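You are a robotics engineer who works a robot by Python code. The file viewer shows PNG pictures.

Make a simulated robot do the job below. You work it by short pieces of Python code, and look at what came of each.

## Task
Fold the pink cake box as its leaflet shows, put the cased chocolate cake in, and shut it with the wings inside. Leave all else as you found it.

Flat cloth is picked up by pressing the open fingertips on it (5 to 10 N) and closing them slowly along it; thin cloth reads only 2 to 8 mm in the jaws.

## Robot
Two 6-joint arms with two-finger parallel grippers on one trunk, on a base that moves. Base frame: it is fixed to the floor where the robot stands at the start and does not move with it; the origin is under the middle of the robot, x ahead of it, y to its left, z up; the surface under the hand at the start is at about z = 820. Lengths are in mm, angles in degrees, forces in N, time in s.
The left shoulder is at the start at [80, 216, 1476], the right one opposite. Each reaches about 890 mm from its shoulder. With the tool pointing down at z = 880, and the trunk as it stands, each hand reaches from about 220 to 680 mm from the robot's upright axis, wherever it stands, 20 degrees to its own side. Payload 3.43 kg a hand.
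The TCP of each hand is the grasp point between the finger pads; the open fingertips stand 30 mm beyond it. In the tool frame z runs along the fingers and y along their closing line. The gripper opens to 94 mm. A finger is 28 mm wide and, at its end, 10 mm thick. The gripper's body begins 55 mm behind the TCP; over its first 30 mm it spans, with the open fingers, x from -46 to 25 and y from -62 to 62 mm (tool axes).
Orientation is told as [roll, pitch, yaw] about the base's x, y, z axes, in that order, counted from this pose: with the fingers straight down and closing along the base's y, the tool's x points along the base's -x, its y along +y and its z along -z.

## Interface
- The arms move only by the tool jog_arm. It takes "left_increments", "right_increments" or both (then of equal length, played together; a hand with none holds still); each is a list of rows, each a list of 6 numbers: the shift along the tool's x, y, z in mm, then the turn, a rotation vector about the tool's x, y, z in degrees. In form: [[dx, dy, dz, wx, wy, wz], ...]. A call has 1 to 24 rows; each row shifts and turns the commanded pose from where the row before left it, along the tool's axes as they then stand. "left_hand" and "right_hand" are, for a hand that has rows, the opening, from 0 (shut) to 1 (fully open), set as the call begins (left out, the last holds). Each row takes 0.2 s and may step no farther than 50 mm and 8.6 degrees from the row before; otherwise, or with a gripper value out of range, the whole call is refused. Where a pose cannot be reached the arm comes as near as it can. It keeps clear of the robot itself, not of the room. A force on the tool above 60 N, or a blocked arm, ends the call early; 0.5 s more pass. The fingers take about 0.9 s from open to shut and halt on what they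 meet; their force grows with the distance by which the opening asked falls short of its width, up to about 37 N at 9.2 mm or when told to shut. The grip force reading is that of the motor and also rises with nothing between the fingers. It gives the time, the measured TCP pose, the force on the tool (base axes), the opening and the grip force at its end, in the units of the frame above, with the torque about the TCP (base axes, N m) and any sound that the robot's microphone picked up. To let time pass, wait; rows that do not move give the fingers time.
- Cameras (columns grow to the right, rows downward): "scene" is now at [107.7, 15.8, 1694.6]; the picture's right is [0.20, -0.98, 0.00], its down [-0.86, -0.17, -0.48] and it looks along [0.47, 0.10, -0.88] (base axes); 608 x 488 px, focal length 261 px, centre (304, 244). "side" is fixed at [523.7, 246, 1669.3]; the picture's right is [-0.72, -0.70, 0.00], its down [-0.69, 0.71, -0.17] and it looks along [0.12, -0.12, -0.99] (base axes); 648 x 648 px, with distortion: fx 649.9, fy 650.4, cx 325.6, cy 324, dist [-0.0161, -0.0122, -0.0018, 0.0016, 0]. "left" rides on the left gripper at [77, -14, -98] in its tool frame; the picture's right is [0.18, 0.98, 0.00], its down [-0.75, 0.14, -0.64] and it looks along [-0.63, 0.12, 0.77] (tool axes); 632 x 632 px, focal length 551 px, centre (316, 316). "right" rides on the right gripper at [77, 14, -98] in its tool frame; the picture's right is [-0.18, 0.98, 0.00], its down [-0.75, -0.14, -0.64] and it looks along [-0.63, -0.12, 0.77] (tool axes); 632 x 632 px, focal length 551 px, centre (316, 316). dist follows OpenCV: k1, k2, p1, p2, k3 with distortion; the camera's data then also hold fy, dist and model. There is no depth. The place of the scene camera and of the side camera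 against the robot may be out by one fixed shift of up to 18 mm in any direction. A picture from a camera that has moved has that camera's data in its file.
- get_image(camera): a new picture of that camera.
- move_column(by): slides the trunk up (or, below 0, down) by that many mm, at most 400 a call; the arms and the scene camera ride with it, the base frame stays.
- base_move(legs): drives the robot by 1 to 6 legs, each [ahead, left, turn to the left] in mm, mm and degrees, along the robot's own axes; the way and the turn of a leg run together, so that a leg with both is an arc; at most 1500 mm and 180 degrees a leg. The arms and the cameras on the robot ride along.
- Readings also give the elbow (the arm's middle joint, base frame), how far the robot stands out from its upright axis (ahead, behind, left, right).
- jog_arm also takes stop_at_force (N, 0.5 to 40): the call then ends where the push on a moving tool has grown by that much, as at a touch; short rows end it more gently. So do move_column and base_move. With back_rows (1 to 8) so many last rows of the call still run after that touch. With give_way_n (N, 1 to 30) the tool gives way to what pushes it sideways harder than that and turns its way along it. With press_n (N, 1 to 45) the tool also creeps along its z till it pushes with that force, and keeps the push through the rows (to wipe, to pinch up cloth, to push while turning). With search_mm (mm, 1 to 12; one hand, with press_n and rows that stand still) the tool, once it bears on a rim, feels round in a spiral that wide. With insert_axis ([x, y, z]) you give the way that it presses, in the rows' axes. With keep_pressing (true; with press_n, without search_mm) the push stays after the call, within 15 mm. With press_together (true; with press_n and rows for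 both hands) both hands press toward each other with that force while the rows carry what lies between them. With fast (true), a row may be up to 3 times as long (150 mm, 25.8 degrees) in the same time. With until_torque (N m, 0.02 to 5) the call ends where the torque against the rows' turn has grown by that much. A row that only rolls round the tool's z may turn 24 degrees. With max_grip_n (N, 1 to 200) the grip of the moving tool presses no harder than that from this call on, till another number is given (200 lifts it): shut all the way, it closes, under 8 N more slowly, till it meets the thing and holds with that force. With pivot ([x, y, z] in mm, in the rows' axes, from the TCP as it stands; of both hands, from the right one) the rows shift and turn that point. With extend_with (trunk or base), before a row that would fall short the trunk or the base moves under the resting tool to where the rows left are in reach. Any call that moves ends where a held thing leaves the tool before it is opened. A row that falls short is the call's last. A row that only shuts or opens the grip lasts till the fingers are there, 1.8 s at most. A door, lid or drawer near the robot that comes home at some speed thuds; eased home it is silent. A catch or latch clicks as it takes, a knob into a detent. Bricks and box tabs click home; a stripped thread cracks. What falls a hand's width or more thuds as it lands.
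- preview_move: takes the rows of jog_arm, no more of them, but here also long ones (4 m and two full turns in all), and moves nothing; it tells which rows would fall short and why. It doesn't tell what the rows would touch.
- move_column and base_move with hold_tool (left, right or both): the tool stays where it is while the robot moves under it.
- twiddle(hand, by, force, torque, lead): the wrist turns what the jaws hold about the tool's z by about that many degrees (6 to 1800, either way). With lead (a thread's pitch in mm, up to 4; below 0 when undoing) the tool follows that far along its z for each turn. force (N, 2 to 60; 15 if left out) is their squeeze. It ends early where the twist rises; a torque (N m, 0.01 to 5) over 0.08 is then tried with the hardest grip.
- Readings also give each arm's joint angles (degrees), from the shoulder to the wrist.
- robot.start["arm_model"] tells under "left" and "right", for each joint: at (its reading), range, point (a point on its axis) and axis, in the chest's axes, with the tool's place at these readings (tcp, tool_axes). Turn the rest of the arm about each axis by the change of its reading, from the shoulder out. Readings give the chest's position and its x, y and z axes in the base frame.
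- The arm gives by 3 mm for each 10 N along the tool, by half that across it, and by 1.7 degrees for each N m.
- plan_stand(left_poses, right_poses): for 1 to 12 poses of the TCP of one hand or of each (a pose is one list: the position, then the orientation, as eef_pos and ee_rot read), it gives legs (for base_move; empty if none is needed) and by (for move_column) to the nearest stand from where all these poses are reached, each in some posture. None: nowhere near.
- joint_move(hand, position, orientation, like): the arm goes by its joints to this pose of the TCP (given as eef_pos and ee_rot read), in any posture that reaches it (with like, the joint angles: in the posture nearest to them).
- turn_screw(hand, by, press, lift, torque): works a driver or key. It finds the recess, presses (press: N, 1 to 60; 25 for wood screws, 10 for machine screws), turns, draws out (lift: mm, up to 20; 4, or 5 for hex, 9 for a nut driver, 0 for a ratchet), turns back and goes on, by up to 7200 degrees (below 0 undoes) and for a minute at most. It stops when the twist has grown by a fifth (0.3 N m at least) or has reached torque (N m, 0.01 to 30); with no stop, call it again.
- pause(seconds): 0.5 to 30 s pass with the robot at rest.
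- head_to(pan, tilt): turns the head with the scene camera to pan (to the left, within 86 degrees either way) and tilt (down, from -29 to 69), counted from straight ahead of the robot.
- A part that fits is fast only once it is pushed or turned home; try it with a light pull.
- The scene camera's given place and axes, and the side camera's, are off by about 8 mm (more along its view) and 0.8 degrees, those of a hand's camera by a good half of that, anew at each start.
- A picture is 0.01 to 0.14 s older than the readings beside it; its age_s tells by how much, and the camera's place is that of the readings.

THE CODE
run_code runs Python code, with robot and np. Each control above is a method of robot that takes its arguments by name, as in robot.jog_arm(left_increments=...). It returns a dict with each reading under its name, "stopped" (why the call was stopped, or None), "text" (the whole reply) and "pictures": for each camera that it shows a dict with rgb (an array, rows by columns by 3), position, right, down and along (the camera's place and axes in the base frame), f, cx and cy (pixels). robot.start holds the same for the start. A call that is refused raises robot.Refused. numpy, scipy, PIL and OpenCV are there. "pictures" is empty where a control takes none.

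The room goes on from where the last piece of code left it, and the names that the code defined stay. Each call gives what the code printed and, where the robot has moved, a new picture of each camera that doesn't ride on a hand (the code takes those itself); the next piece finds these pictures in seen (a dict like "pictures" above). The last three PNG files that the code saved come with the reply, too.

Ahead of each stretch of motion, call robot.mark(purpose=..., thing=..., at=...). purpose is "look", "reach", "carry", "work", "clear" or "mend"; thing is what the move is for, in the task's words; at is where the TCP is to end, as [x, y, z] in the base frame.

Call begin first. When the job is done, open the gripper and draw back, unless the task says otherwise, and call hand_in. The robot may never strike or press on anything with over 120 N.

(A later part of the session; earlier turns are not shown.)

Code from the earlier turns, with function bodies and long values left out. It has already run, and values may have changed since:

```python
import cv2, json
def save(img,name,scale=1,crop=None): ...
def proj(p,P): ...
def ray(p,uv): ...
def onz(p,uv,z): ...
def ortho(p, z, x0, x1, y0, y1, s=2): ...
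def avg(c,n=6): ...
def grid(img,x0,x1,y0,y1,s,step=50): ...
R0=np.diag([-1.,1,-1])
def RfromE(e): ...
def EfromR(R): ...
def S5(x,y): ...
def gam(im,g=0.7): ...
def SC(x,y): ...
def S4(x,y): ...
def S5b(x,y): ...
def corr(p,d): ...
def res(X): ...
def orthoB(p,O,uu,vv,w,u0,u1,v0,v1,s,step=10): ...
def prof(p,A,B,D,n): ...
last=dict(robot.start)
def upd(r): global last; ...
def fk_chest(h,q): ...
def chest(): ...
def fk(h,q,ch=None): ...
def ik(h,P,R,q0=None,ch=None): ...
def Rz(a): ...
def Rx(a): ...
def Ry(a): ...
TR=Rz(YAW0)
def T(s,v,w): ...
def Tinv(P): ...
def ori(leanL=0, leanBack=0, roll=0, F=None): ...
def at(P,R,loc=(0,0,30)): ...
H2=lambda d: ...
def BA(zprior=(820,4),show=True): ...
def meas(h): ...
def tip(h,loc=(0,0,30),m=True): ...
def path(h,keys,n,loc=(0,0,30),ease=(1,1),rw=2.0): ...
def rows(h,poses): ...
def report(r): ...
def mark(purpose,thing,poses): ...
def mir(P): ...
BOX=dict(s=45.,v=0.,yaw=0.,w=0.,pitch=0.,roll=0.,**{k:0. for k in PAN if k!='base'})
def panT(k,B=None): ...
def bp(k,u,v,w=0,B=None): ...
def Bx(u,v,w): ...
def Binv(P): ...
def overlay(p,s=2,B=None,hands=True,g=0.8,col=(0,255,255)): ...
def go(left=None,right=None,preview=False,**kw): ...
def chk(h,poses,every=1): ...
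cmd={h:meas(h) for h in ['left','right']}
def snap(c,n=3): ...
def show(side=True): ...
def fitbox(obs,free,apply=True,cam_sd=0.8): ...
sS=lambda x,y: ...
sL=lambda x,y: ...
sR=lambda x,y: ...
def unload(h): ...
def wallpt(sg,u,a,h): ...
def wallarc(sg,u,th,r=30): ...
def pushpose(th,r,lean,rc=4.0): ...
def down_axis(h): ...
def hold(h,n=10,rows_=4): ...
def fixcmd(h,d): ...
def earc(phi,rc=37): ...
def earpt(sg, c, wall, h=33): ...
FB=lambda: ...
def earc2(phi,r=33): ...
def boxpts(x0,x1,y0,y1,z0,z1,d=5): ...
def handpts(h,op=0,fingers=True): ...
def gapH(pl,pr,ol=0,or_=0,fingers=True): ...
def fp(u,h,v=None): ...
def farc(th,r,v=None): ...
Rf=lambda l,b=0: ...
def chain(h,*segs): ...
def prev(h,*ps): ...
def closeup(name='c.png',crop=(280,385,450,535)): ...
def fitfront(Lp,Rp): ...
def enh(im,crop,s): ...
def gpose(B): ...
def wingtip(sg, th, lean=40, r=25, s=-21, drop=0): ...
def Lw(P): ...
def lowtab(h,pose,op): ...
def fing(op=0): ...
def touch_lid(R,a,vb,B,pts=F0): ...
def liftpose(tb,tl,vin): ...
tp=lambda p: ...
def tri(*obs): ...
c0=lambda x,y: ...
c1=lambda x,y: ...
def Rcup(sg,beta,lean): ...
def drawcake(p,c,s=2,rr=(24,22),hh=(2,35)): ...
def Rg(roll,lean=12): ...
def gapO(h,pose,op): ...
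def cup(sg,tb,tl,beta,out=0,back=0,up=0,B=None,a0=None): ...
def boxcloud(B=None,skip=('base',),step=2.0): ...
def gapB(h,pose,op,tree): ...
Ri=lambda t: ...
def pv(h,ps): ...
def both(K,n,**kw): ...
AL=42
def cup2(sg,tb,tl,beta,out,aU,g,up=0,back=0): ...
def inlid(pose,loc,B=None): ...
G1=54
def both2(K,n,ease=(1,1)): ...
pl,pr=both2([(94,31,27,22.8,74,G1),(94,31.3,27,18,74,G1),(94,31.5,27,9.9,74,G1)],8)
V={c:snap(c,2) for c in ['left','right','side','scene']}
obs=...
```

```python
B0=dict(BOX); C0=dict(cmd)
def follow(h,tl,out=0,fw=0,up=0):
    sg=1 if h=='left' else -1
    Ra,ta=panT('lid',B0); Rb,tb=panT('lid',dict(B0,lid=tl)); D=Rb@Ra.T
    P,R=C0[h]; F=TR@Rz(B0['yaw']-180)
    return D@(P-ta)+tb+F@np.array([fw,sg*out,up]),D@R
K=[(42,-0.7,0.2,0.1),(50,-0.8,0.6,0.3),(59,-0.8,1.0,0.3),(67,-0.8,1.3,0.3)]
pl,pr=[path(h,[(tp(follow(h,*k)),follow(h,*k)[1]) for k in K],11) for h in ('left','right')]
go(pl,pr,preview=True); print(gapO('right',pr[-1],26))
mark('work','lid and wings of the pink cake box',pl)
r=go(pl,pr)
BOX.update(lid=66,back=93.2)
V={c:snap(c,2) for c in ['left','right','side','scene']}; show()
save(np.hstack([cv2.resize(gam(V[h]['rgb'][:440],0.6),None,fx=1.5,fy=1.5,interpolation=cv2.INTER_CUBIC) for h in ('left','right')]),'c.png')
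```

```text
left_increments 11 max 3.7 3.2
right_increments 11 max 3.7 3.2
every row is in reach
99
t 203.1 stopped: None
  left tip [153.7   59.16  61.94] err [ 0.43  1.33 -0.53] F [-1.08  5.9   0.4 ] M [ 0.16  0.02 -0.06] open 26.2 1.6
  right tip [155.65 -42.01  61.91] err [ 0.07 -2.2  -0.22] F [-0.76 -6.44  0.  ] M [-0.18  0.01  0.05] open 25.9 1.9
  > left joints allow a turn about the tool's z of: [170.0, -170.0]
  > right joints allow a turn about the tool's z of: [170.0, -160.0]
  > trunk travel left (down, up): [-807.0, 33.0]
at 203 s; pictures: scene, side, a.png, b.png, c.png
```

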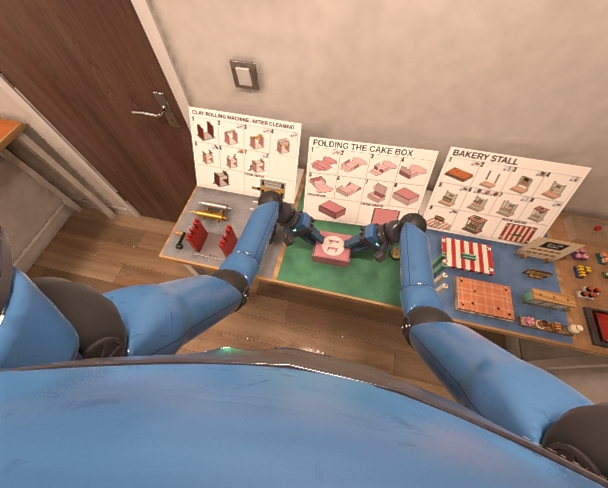

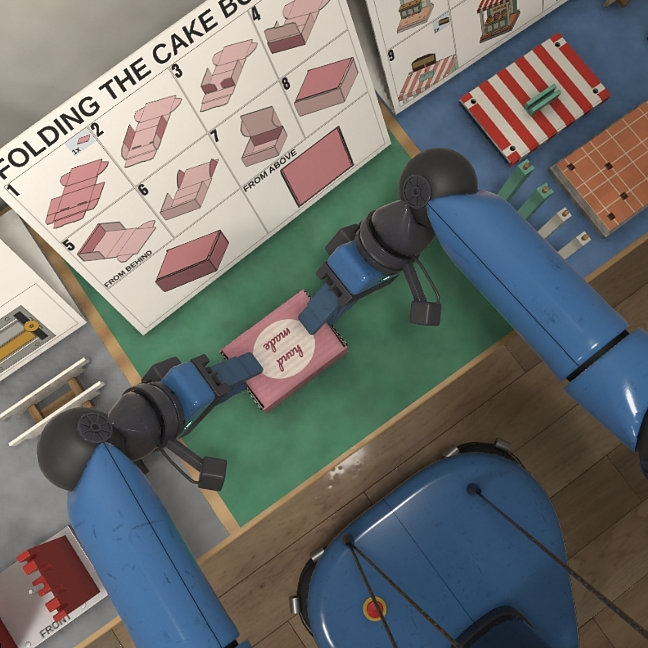

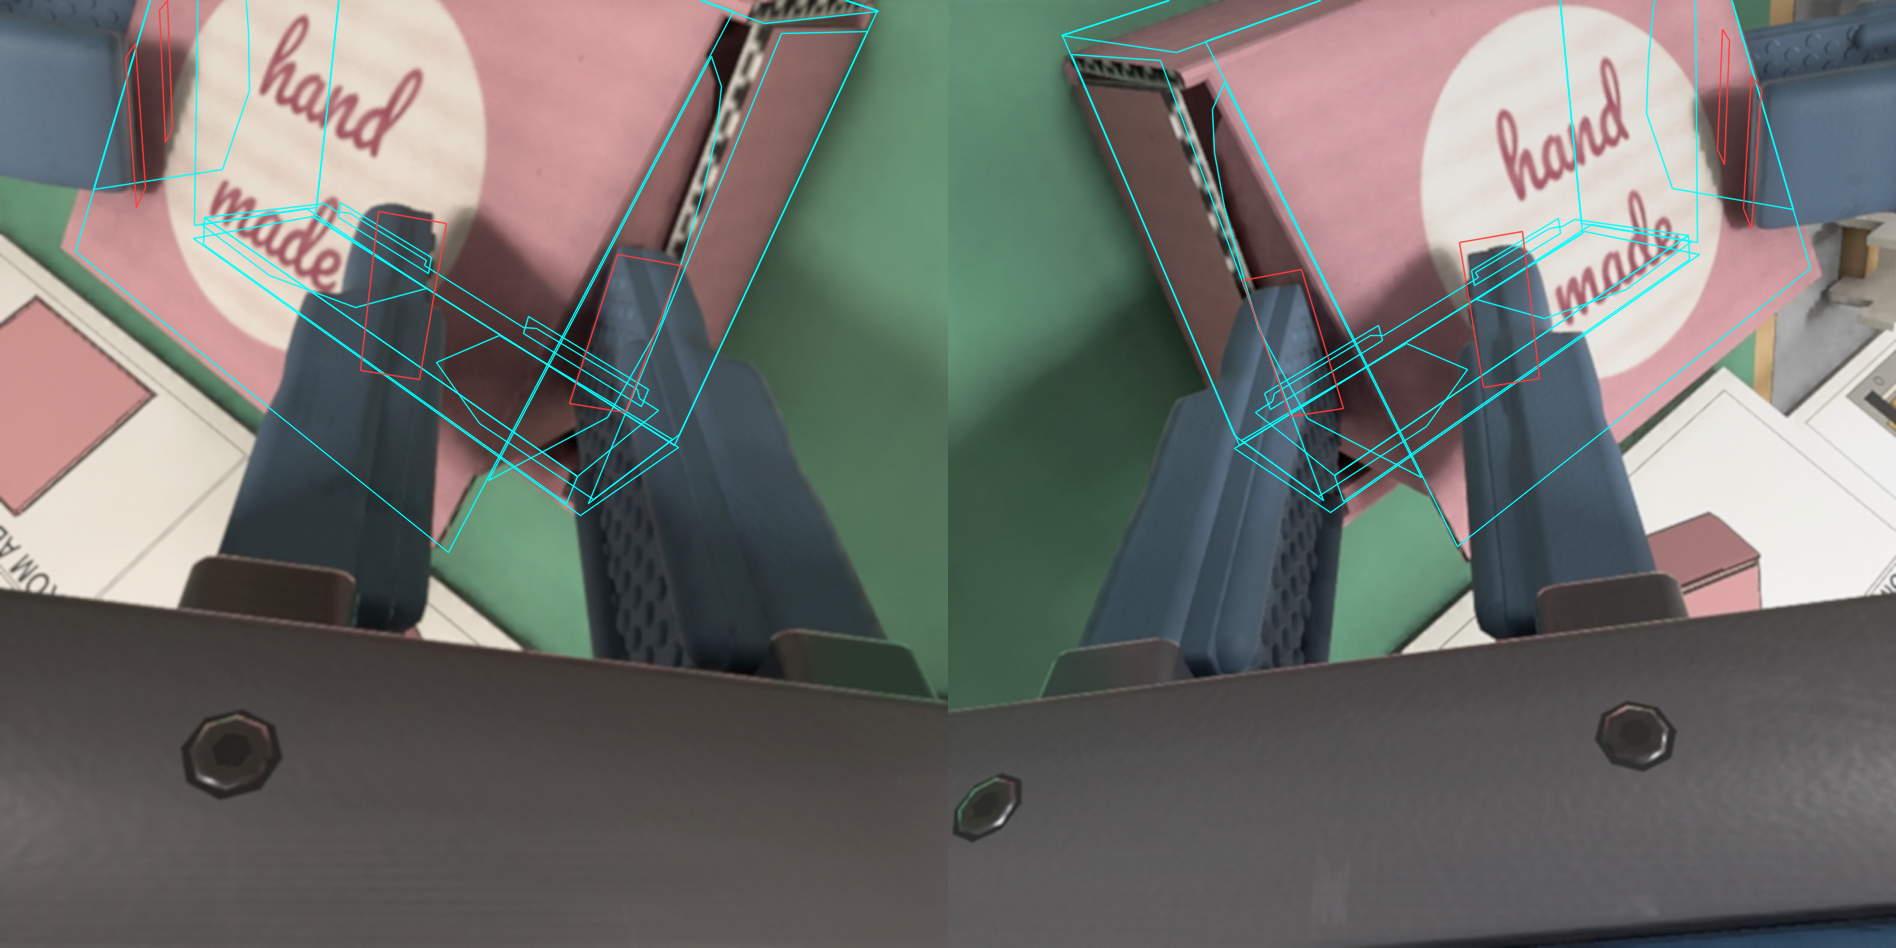

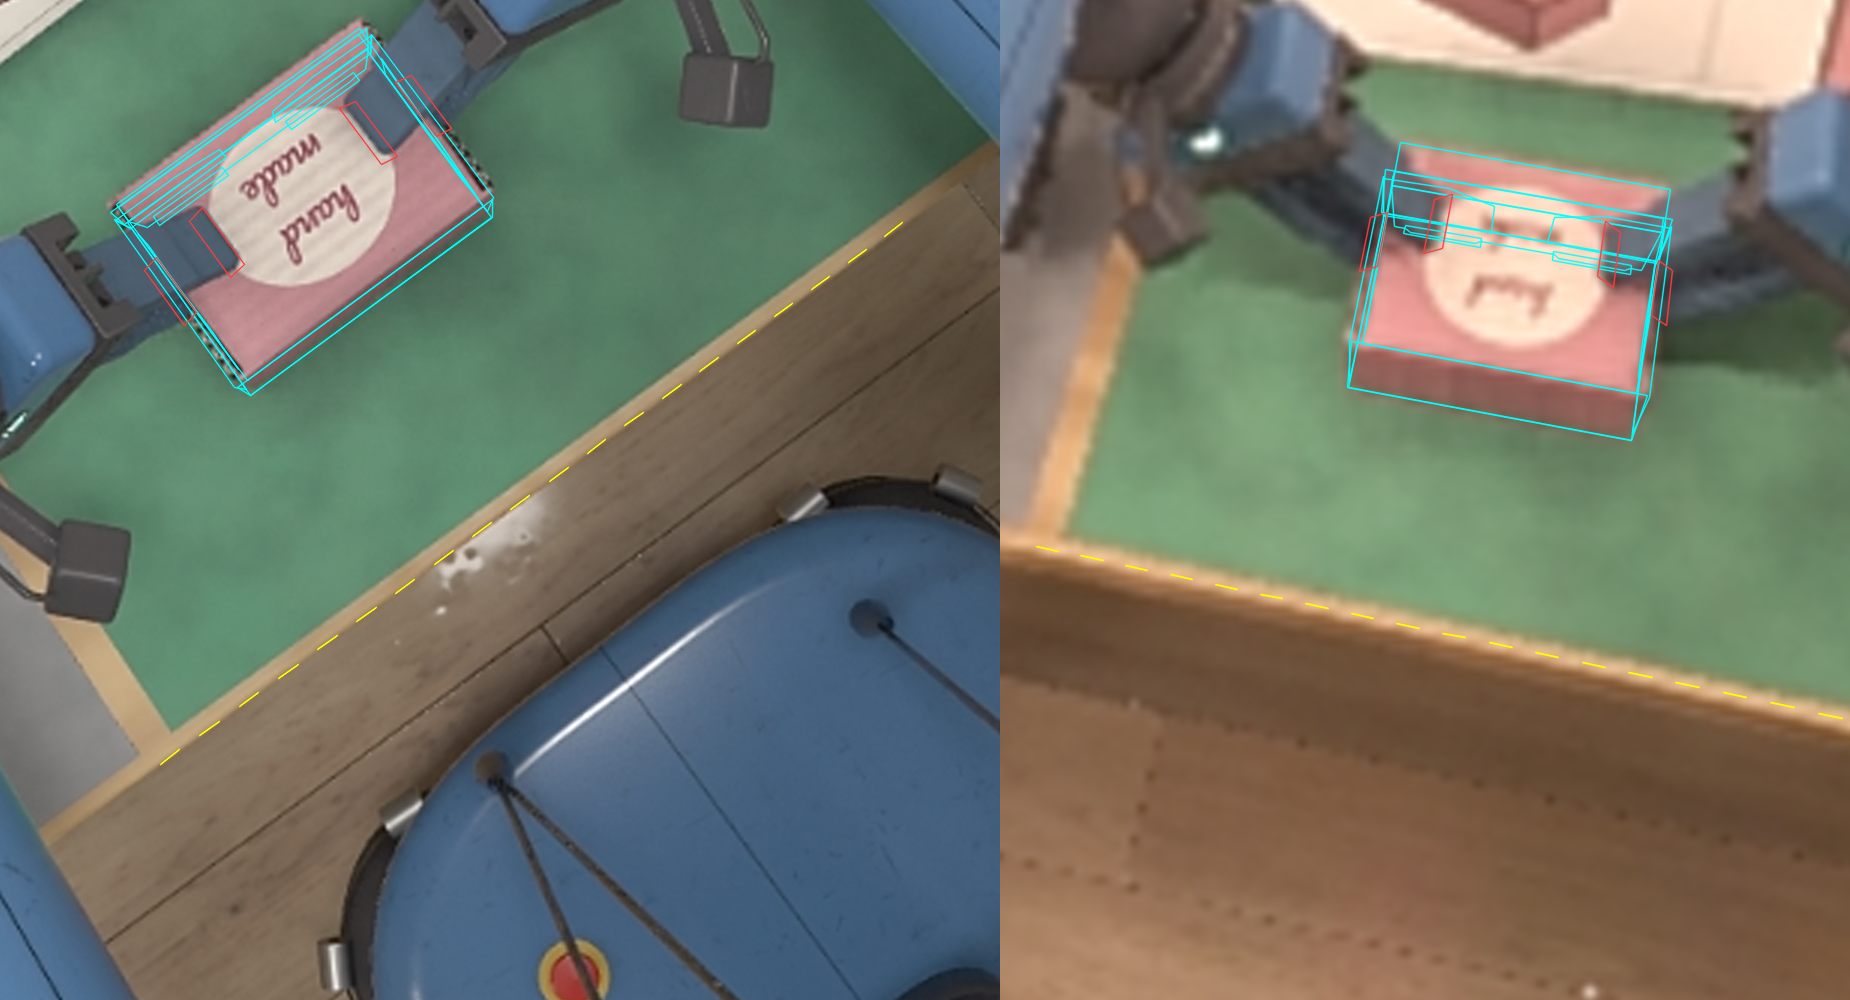

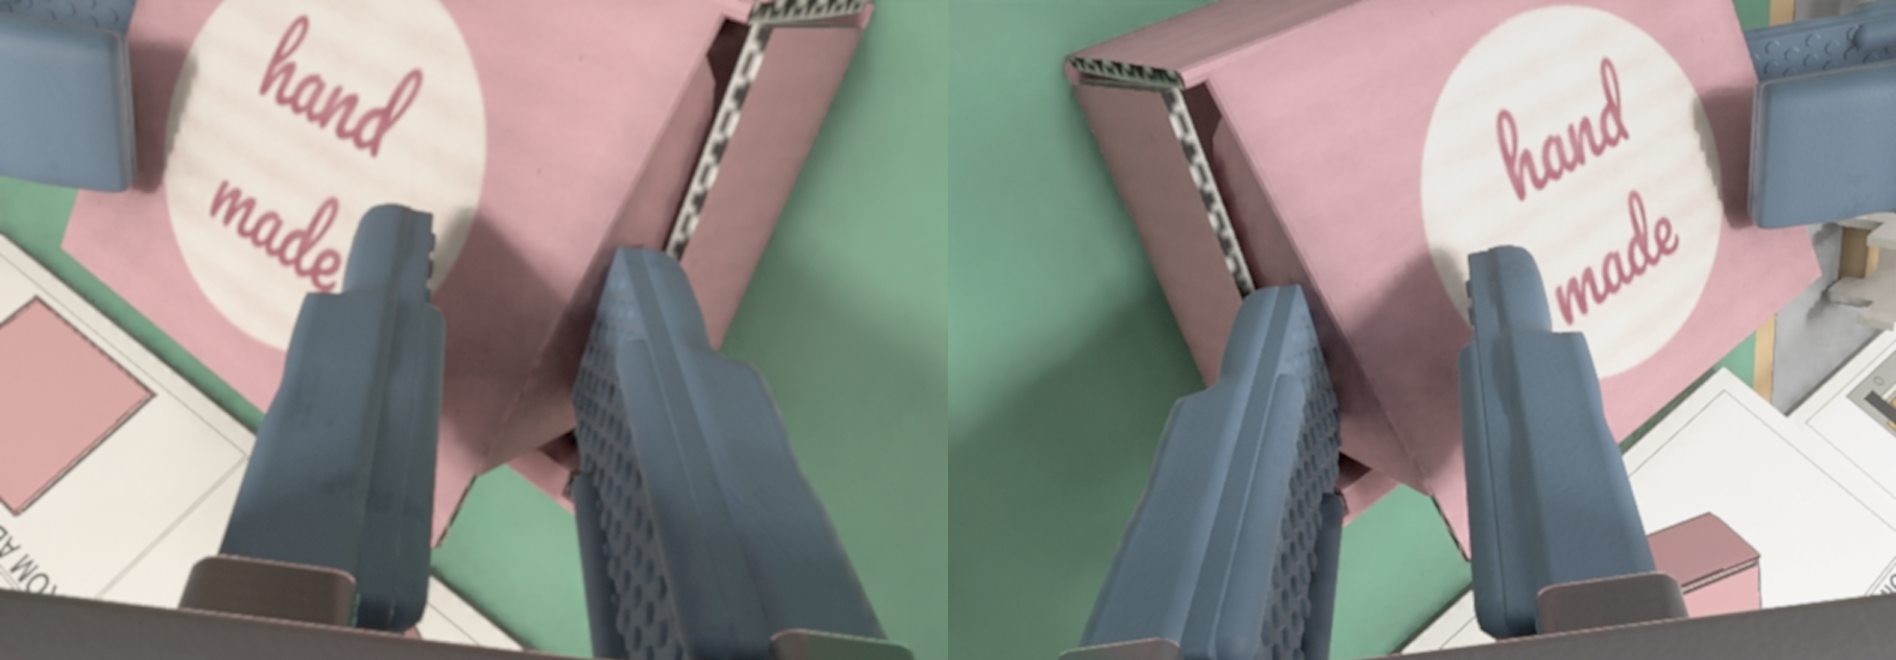

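```python
BOX.update(s=193.6,v=9.0)
RS={}
def Upt(h): sg=1 if h=='left' else -1; return np.array([-14,-sg*13,30.])
F=TR@Rz(BOX['yaw']-180); ps=[]
for h,sg in (('left',1),('right',-1)):
    U=tip(h,Upt(h),False); w0=Tinv(U)[2]; print(h,Binv(tip(h,Upt(h))),w0)
    Re=F@Rx(-sg*AL)@R0
    ps.append(path(h,[(U+F@np.array([0.3,sg*8,-0.8]),None),(U+F@np.array([1.3,sg*12.8,-4.5]),None),(U+F@np.array([3,sg*13,-14]),Re),(U+F@np.array([3.6,sg*13,44.7-w0]),Re)],11,loc=Upt(h)))
pl,pr=[p+[p[-1]]*2 for p in ps]
for p in pl: print(Binv(p[0]+p[1]@np.array([-14,13,30.])).round(1),end=' ')
mark('work','lid of the pink cake box',pl)
r=go(pl,pr)
BOX.update(lid=87.5,back=93.2,wingL=84,wingR=84)
V={c:snap(c,2) for c in ['left','right','side','scene']}; show()
save(np.hstack([cv2.resize(gam(V[h]['rgb'][:440],0.6),None,fx=1.5,fy=1.5,interpolation=cv2.INTER_CUBIC) for h in ('left','right')]),'c.png')
```

```text
left [ 24.57 -41.27  69.97] 70.5440974649506
right [24.51 40.59 69.96] 70.2701041060302
[ 25.9 -60.7  53.2] [ 25.8 -63.6  53. ] [ 25.6 -67.3  52.4] [ 25.  -71.1  50.4] [ 24.2 -72.2  47.3] [ 23.  -72.2  43.4] [ 22.1 -72.2  39.2] [ 21.8 -72.2  35.3] [ 21.5 -72.2  31.4] [ 21.5 -72.2  28.6] [ 21.5 -72.2  27.3] [ 21.5 -72.2  27.3] [ 21.5 -72.2  27.3] t 205.8 stopped: None
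  left tip [157.17  71.72  36.96] err [0.12 0.76 0.96] F [-1.03  0.63  3.3 ] M [-0.12  0.03  0.  ] open 25.9 1.3
  right tip [160.15 -52.83  37.62] err [ 0.45 -0.15  1.62] F [ 1.23 -0.59  1.4 ] M [ 0.06  0.01 -0.02] open 25.5 0.4
  > left_mean force: [-0.38, 0.05, 2.97]
  > right_mean force: [0.57, -0.78, 1.57]
  > left joints allow a turn about the tool's z of: [160.0, -180.0]
  > right joints allow a turn about the tool's z of: [180.0, -160.0]
  > trunk travel left (down, up): [-807.0, 33.0]
at 206 s; pictures: scene, side, a.png, b.png, c.png
```

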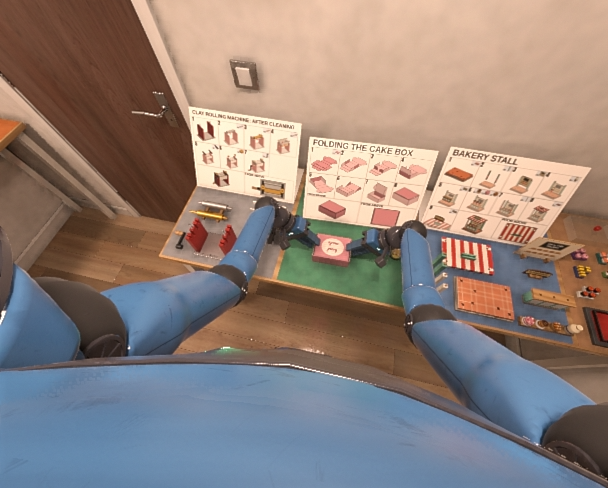

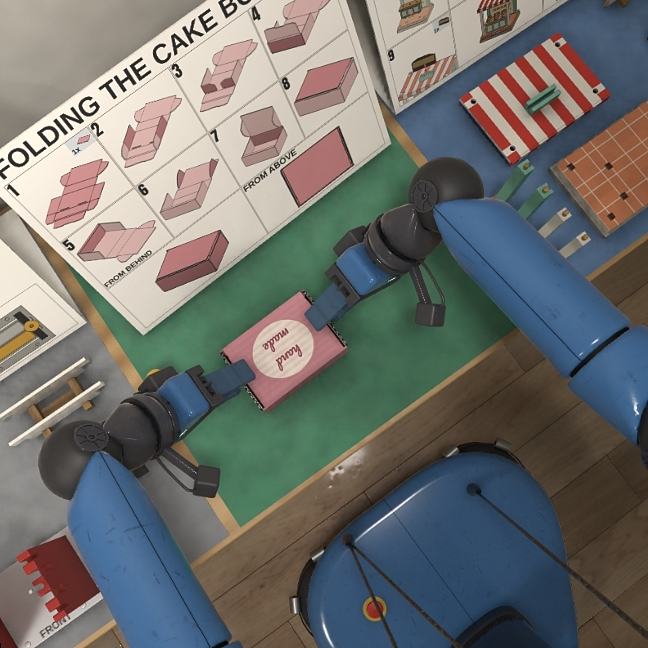

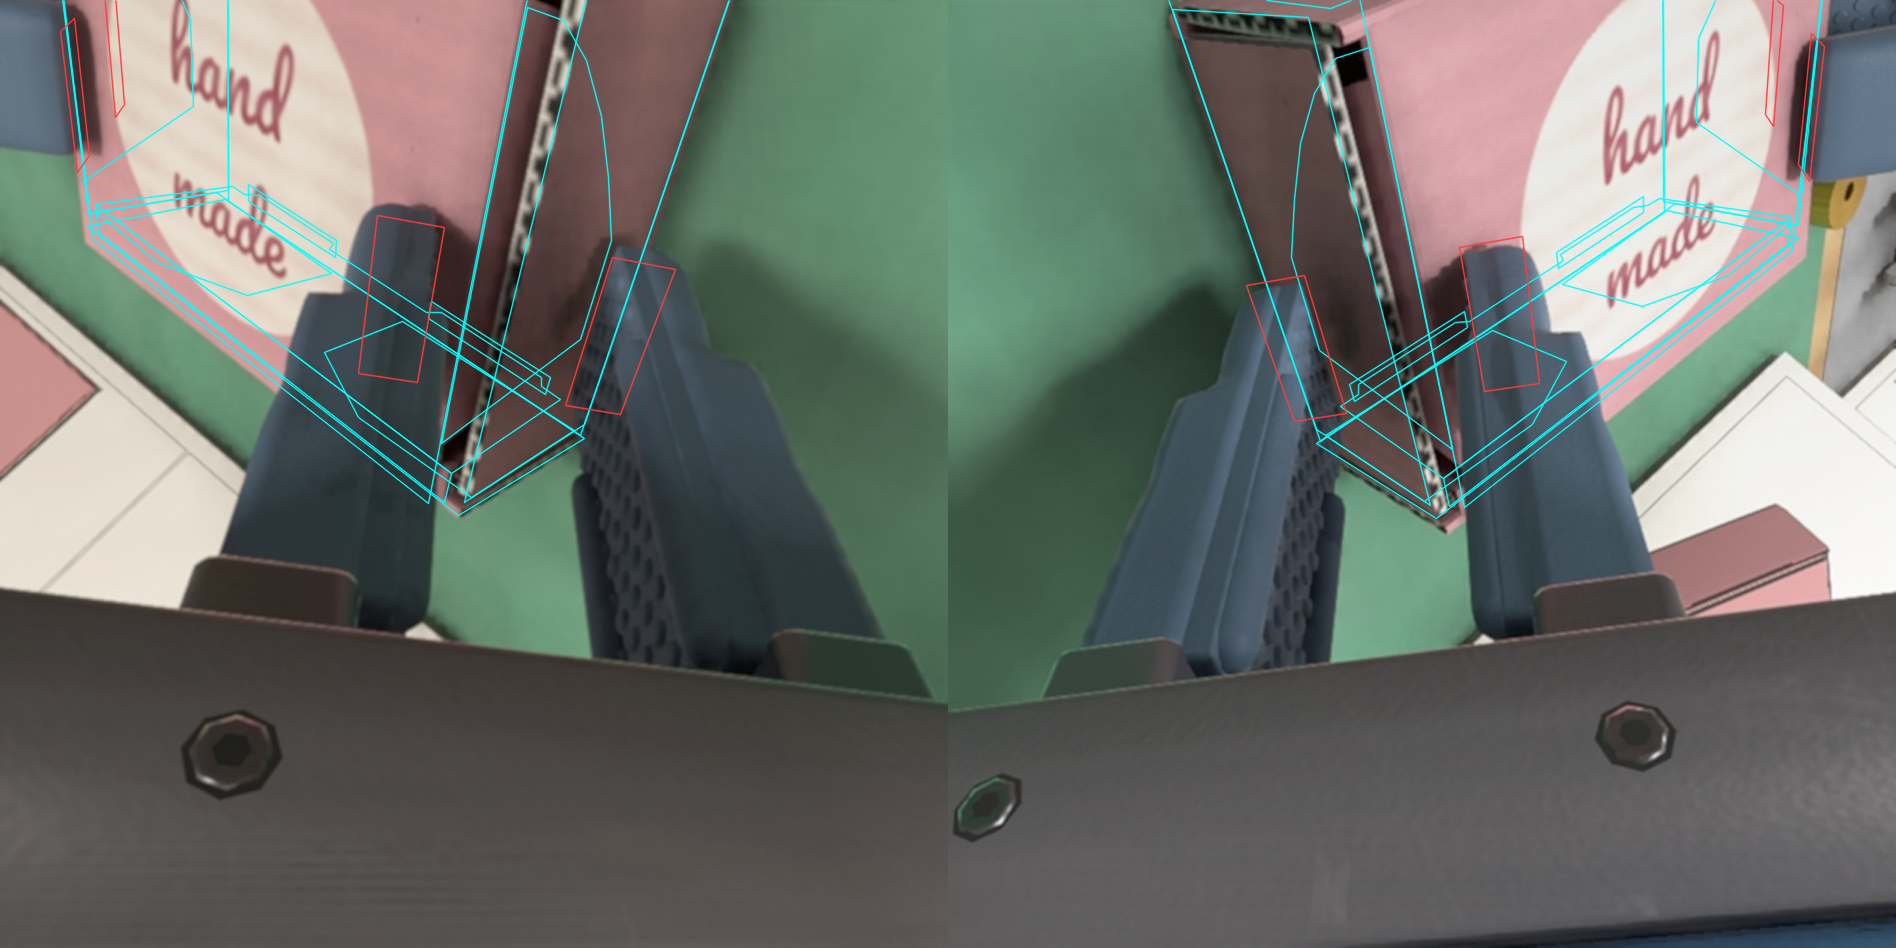

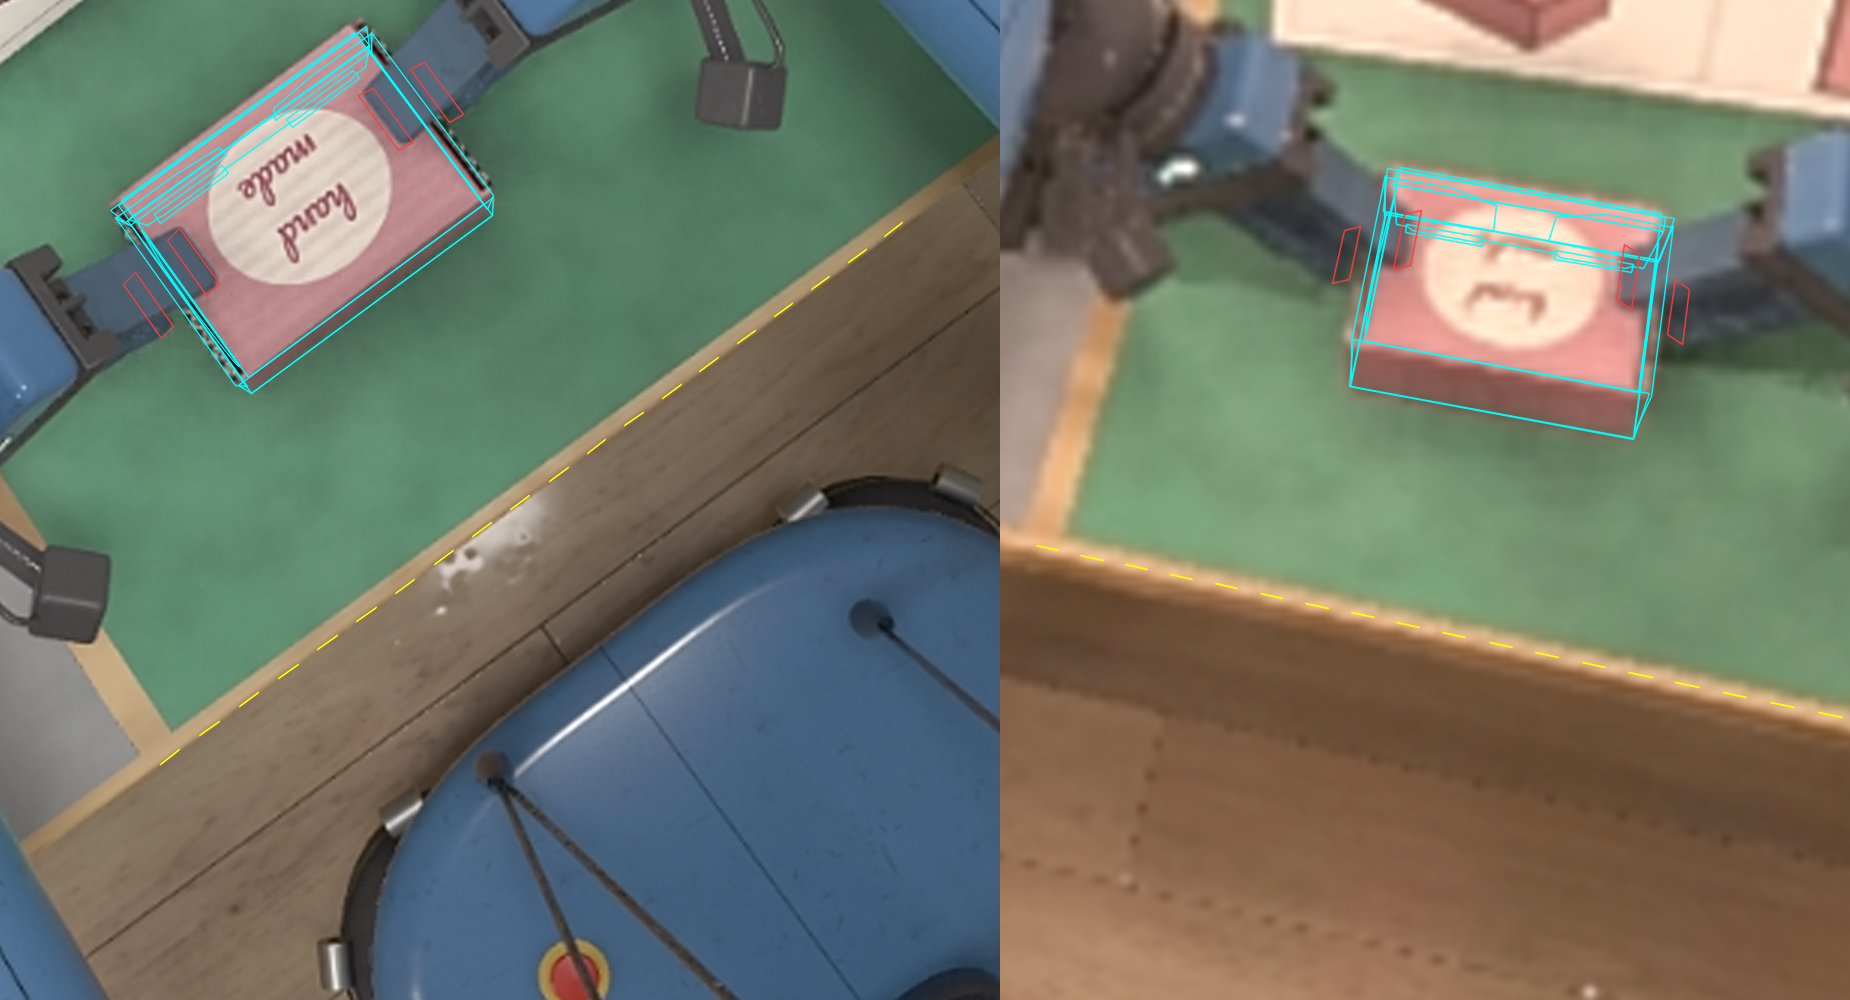

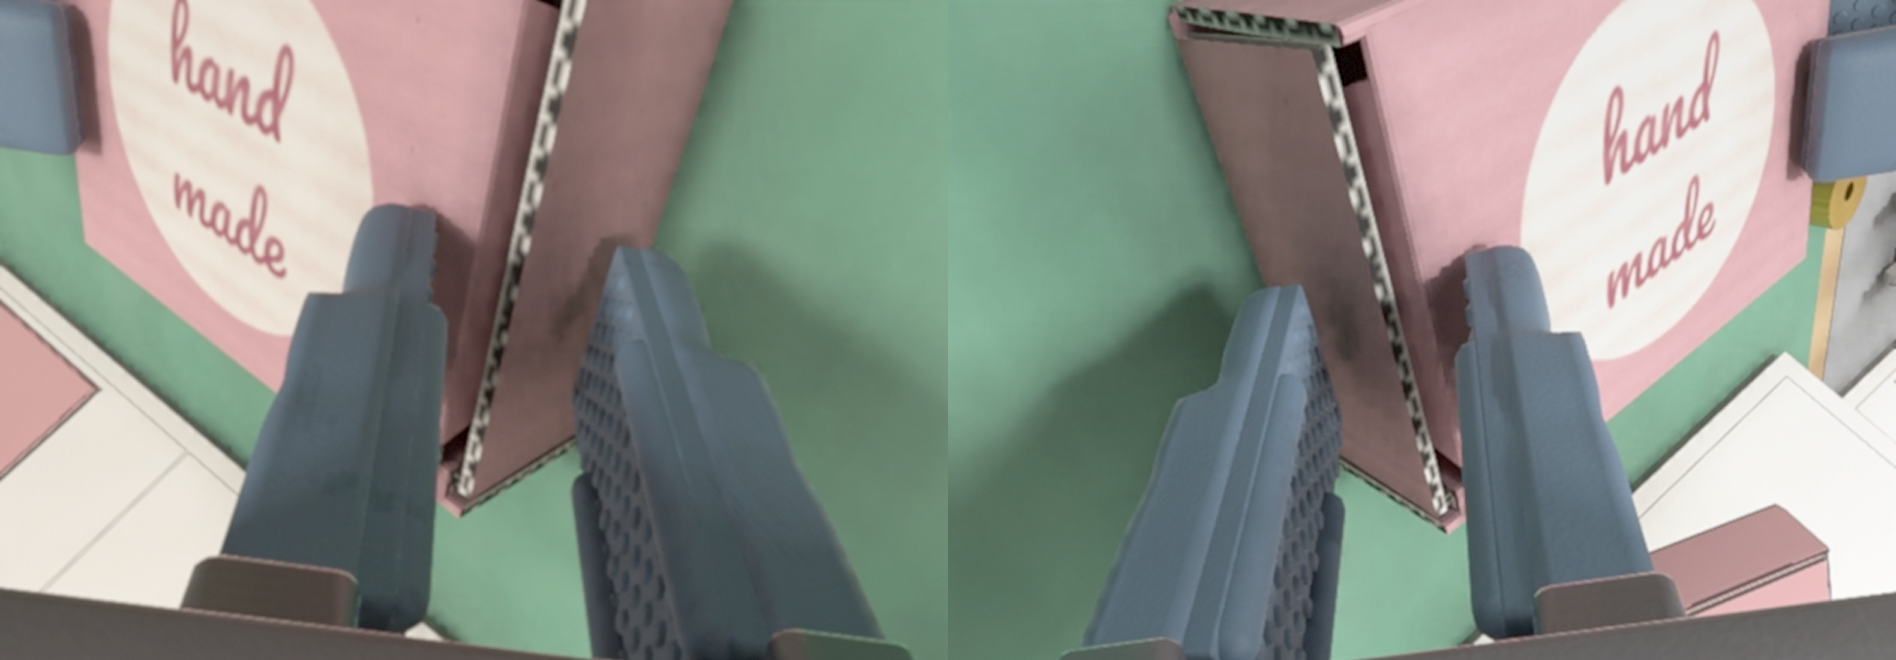

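```python
Vshut=V
ps=[]
for h,sg in (('left',1),('right',-1)):
    P=tip(h,m=False); ps.append(path(h,[(P+F@np.array([0,sg*1.5,9]),None),(P+F@np.array([-22,sg*28,42]),None)],7))
mark('clear','pink cake box',ps[0])
r=go(*ps)
V={c:snap(c,3) for c in ['left','right','side','scene']}; show()
save(np.hstack([cv2.resize(gam(V[h]['rgb'][:440],0.6),None,fx=1.5,fy=1.5,interpolation=cv2.INTER_CUBIC) for h in ('left','right')]),'c.png')
```

```text
t 207.7 stopped: None
  left tip [134.9   99.57  78.02] err [0.33 1.   0.02] F [ 0.01  0.51 -0.2 ] M [ 0.03  0.02 -0.01] open 25.8 0.0
  right tip [139.96 -80.97  79.45] err [1.77 0.1  1.45] F [-0.04 -0.92 -0.6 ] M [ 0.03  0.02 -0.03] open 25.5 0.0
  > left joints allow a turn about the tool's z of: [160.0, -170.0]
  > right joints allow a turn about the tool's z of: [170.0, -160.0]
  > trunk travel left (down, up): [-807.0, 33.0]
at 208 s; pictures: scene, side, a.png, b.png, c.png
```

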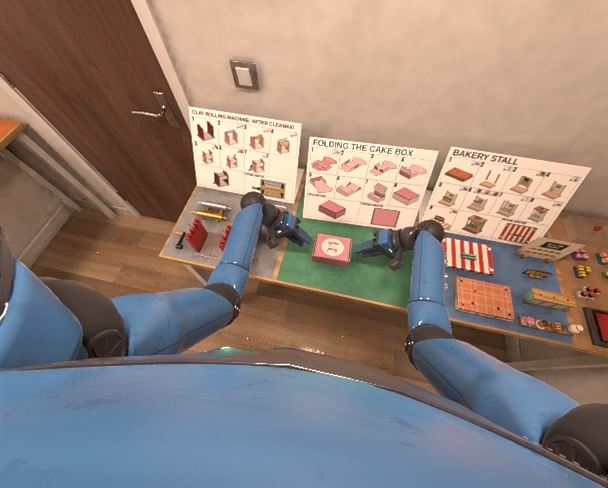

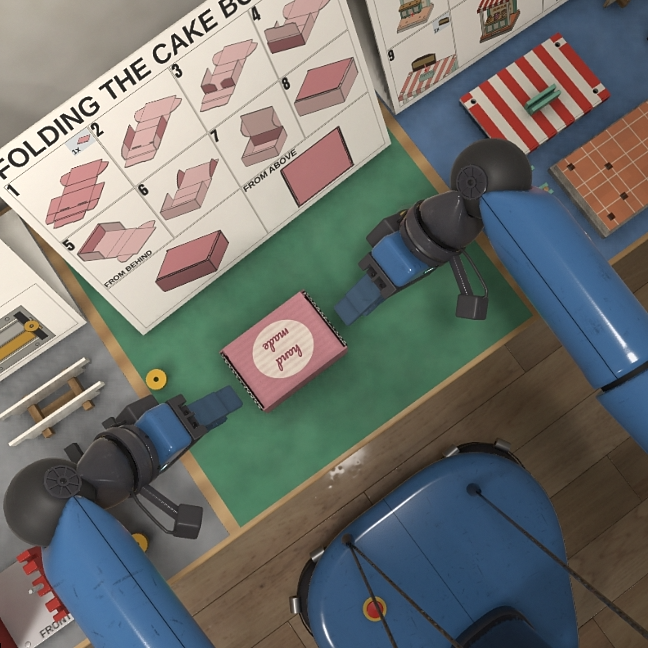

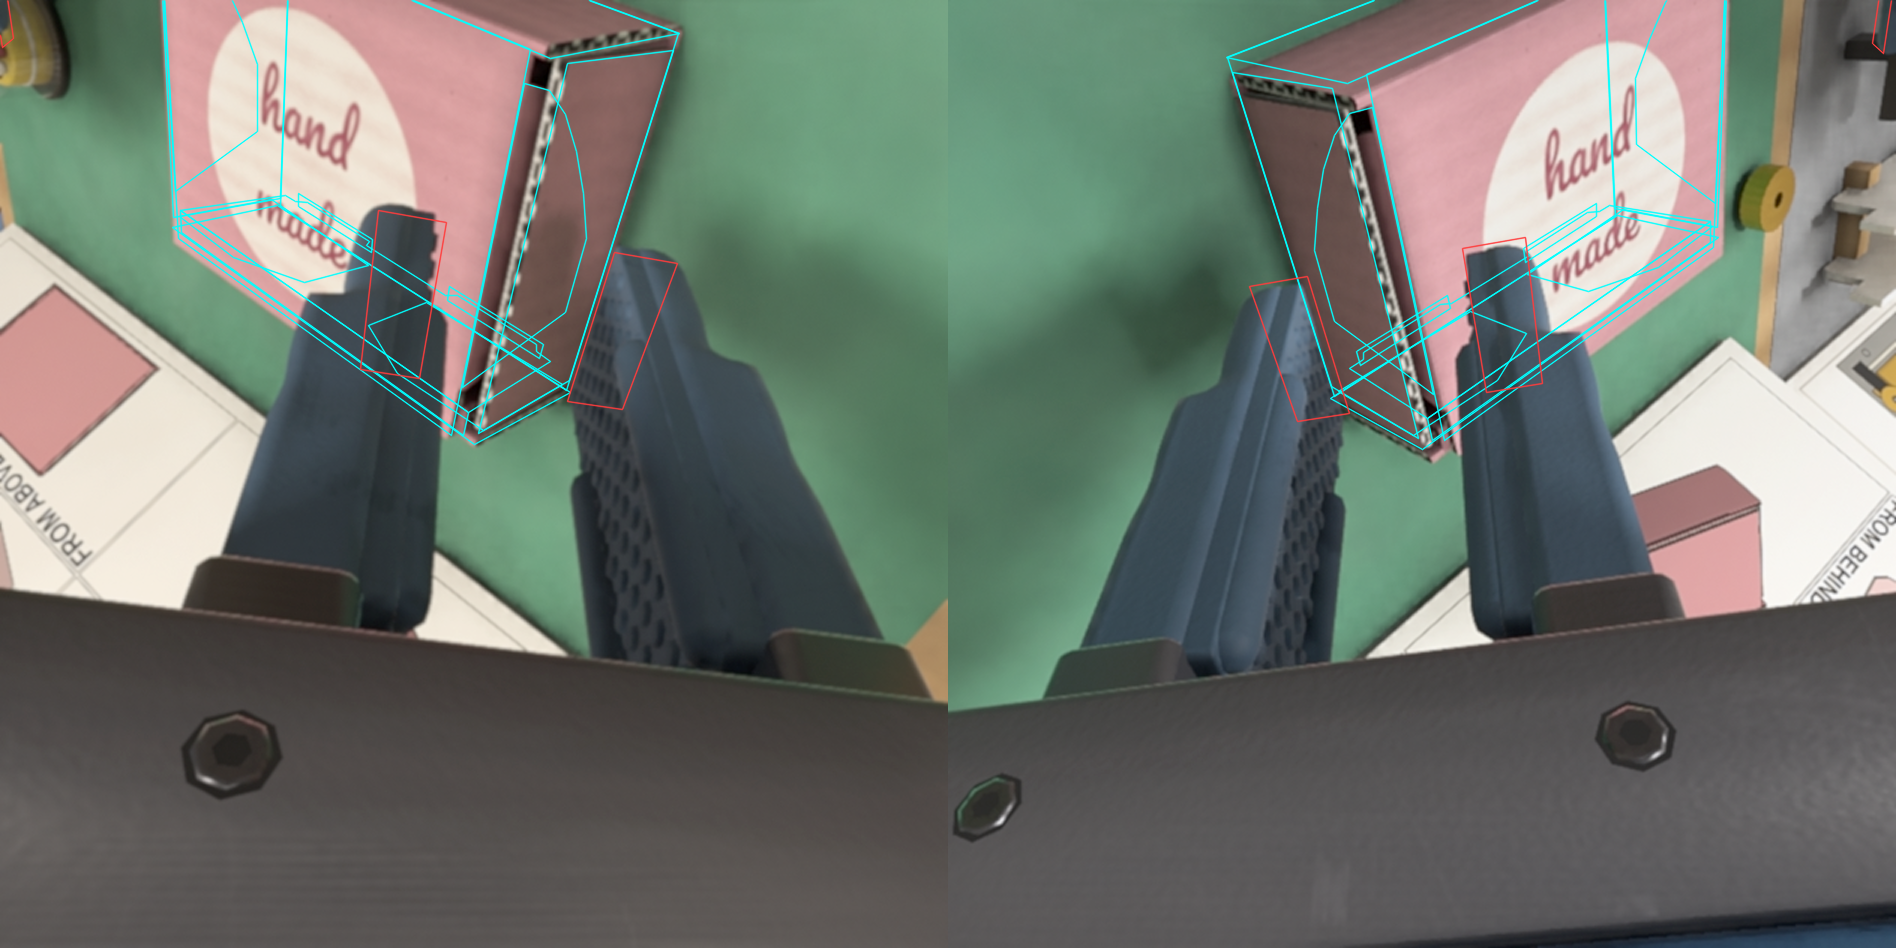

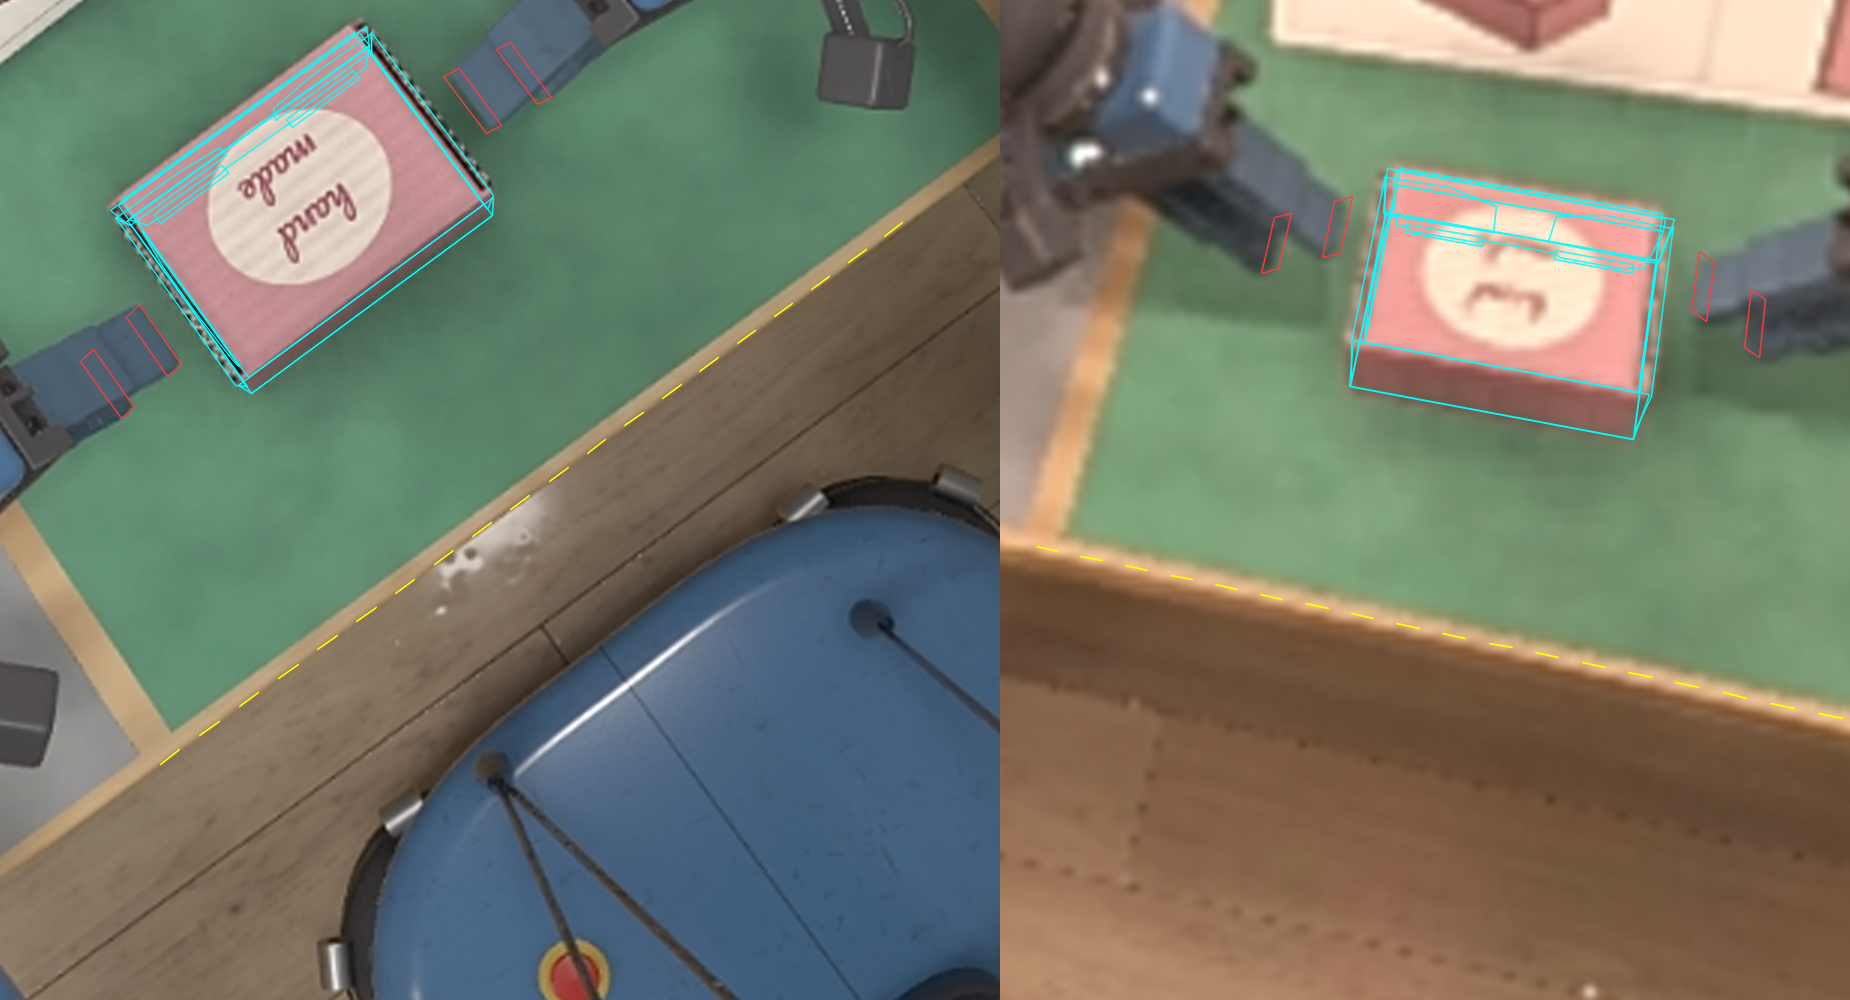

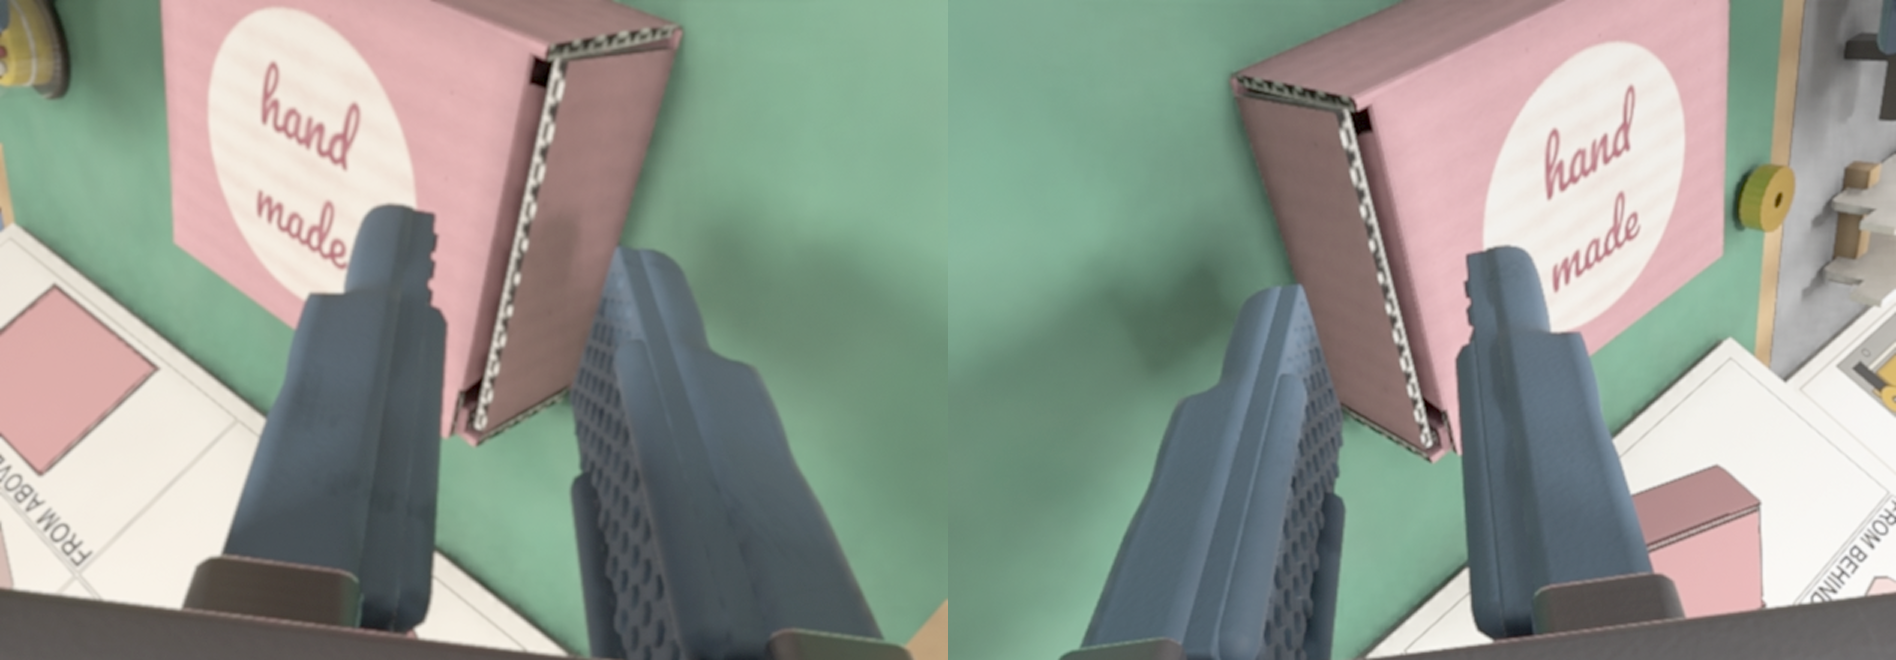

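```python
V1=V
r=upd(robot.pause(seconds=5))
V={c:snap(c,3) for c in ['left','right','side','scene']}
save(np.vstack([np.hstack([enh(v['left']['rgb'],(275,235,345,305),7),enh(v['right']['rgb'],(290,245,360,315),7),enh(v['left']['rgb'],(90,125,160,195),7)]) for v in (V1,V)]),'a.png')
for h,(x0,y0,x1,y1) in (('left',(150,30,260,130)),('right',(395,50,490,190))):
    a,b=[cv2.cvtColor(v[h]['rgb'].astype(np.uint8),cv2.COLOR_RGB2GRAY)[y0:y1,x0:x1].astype(np.float32) for v in (V1,V)]
    print(h,cv2.findTransformECC(a,b,np.eye(2,3,dtype=np.float32),cv2.MOTION_TRANSLATION)[1][:,2])
```

```text
left [0.15 0.3 ]
right [-0.51 -0.09]
at 213 s; pictures: scene, side, a.png
```

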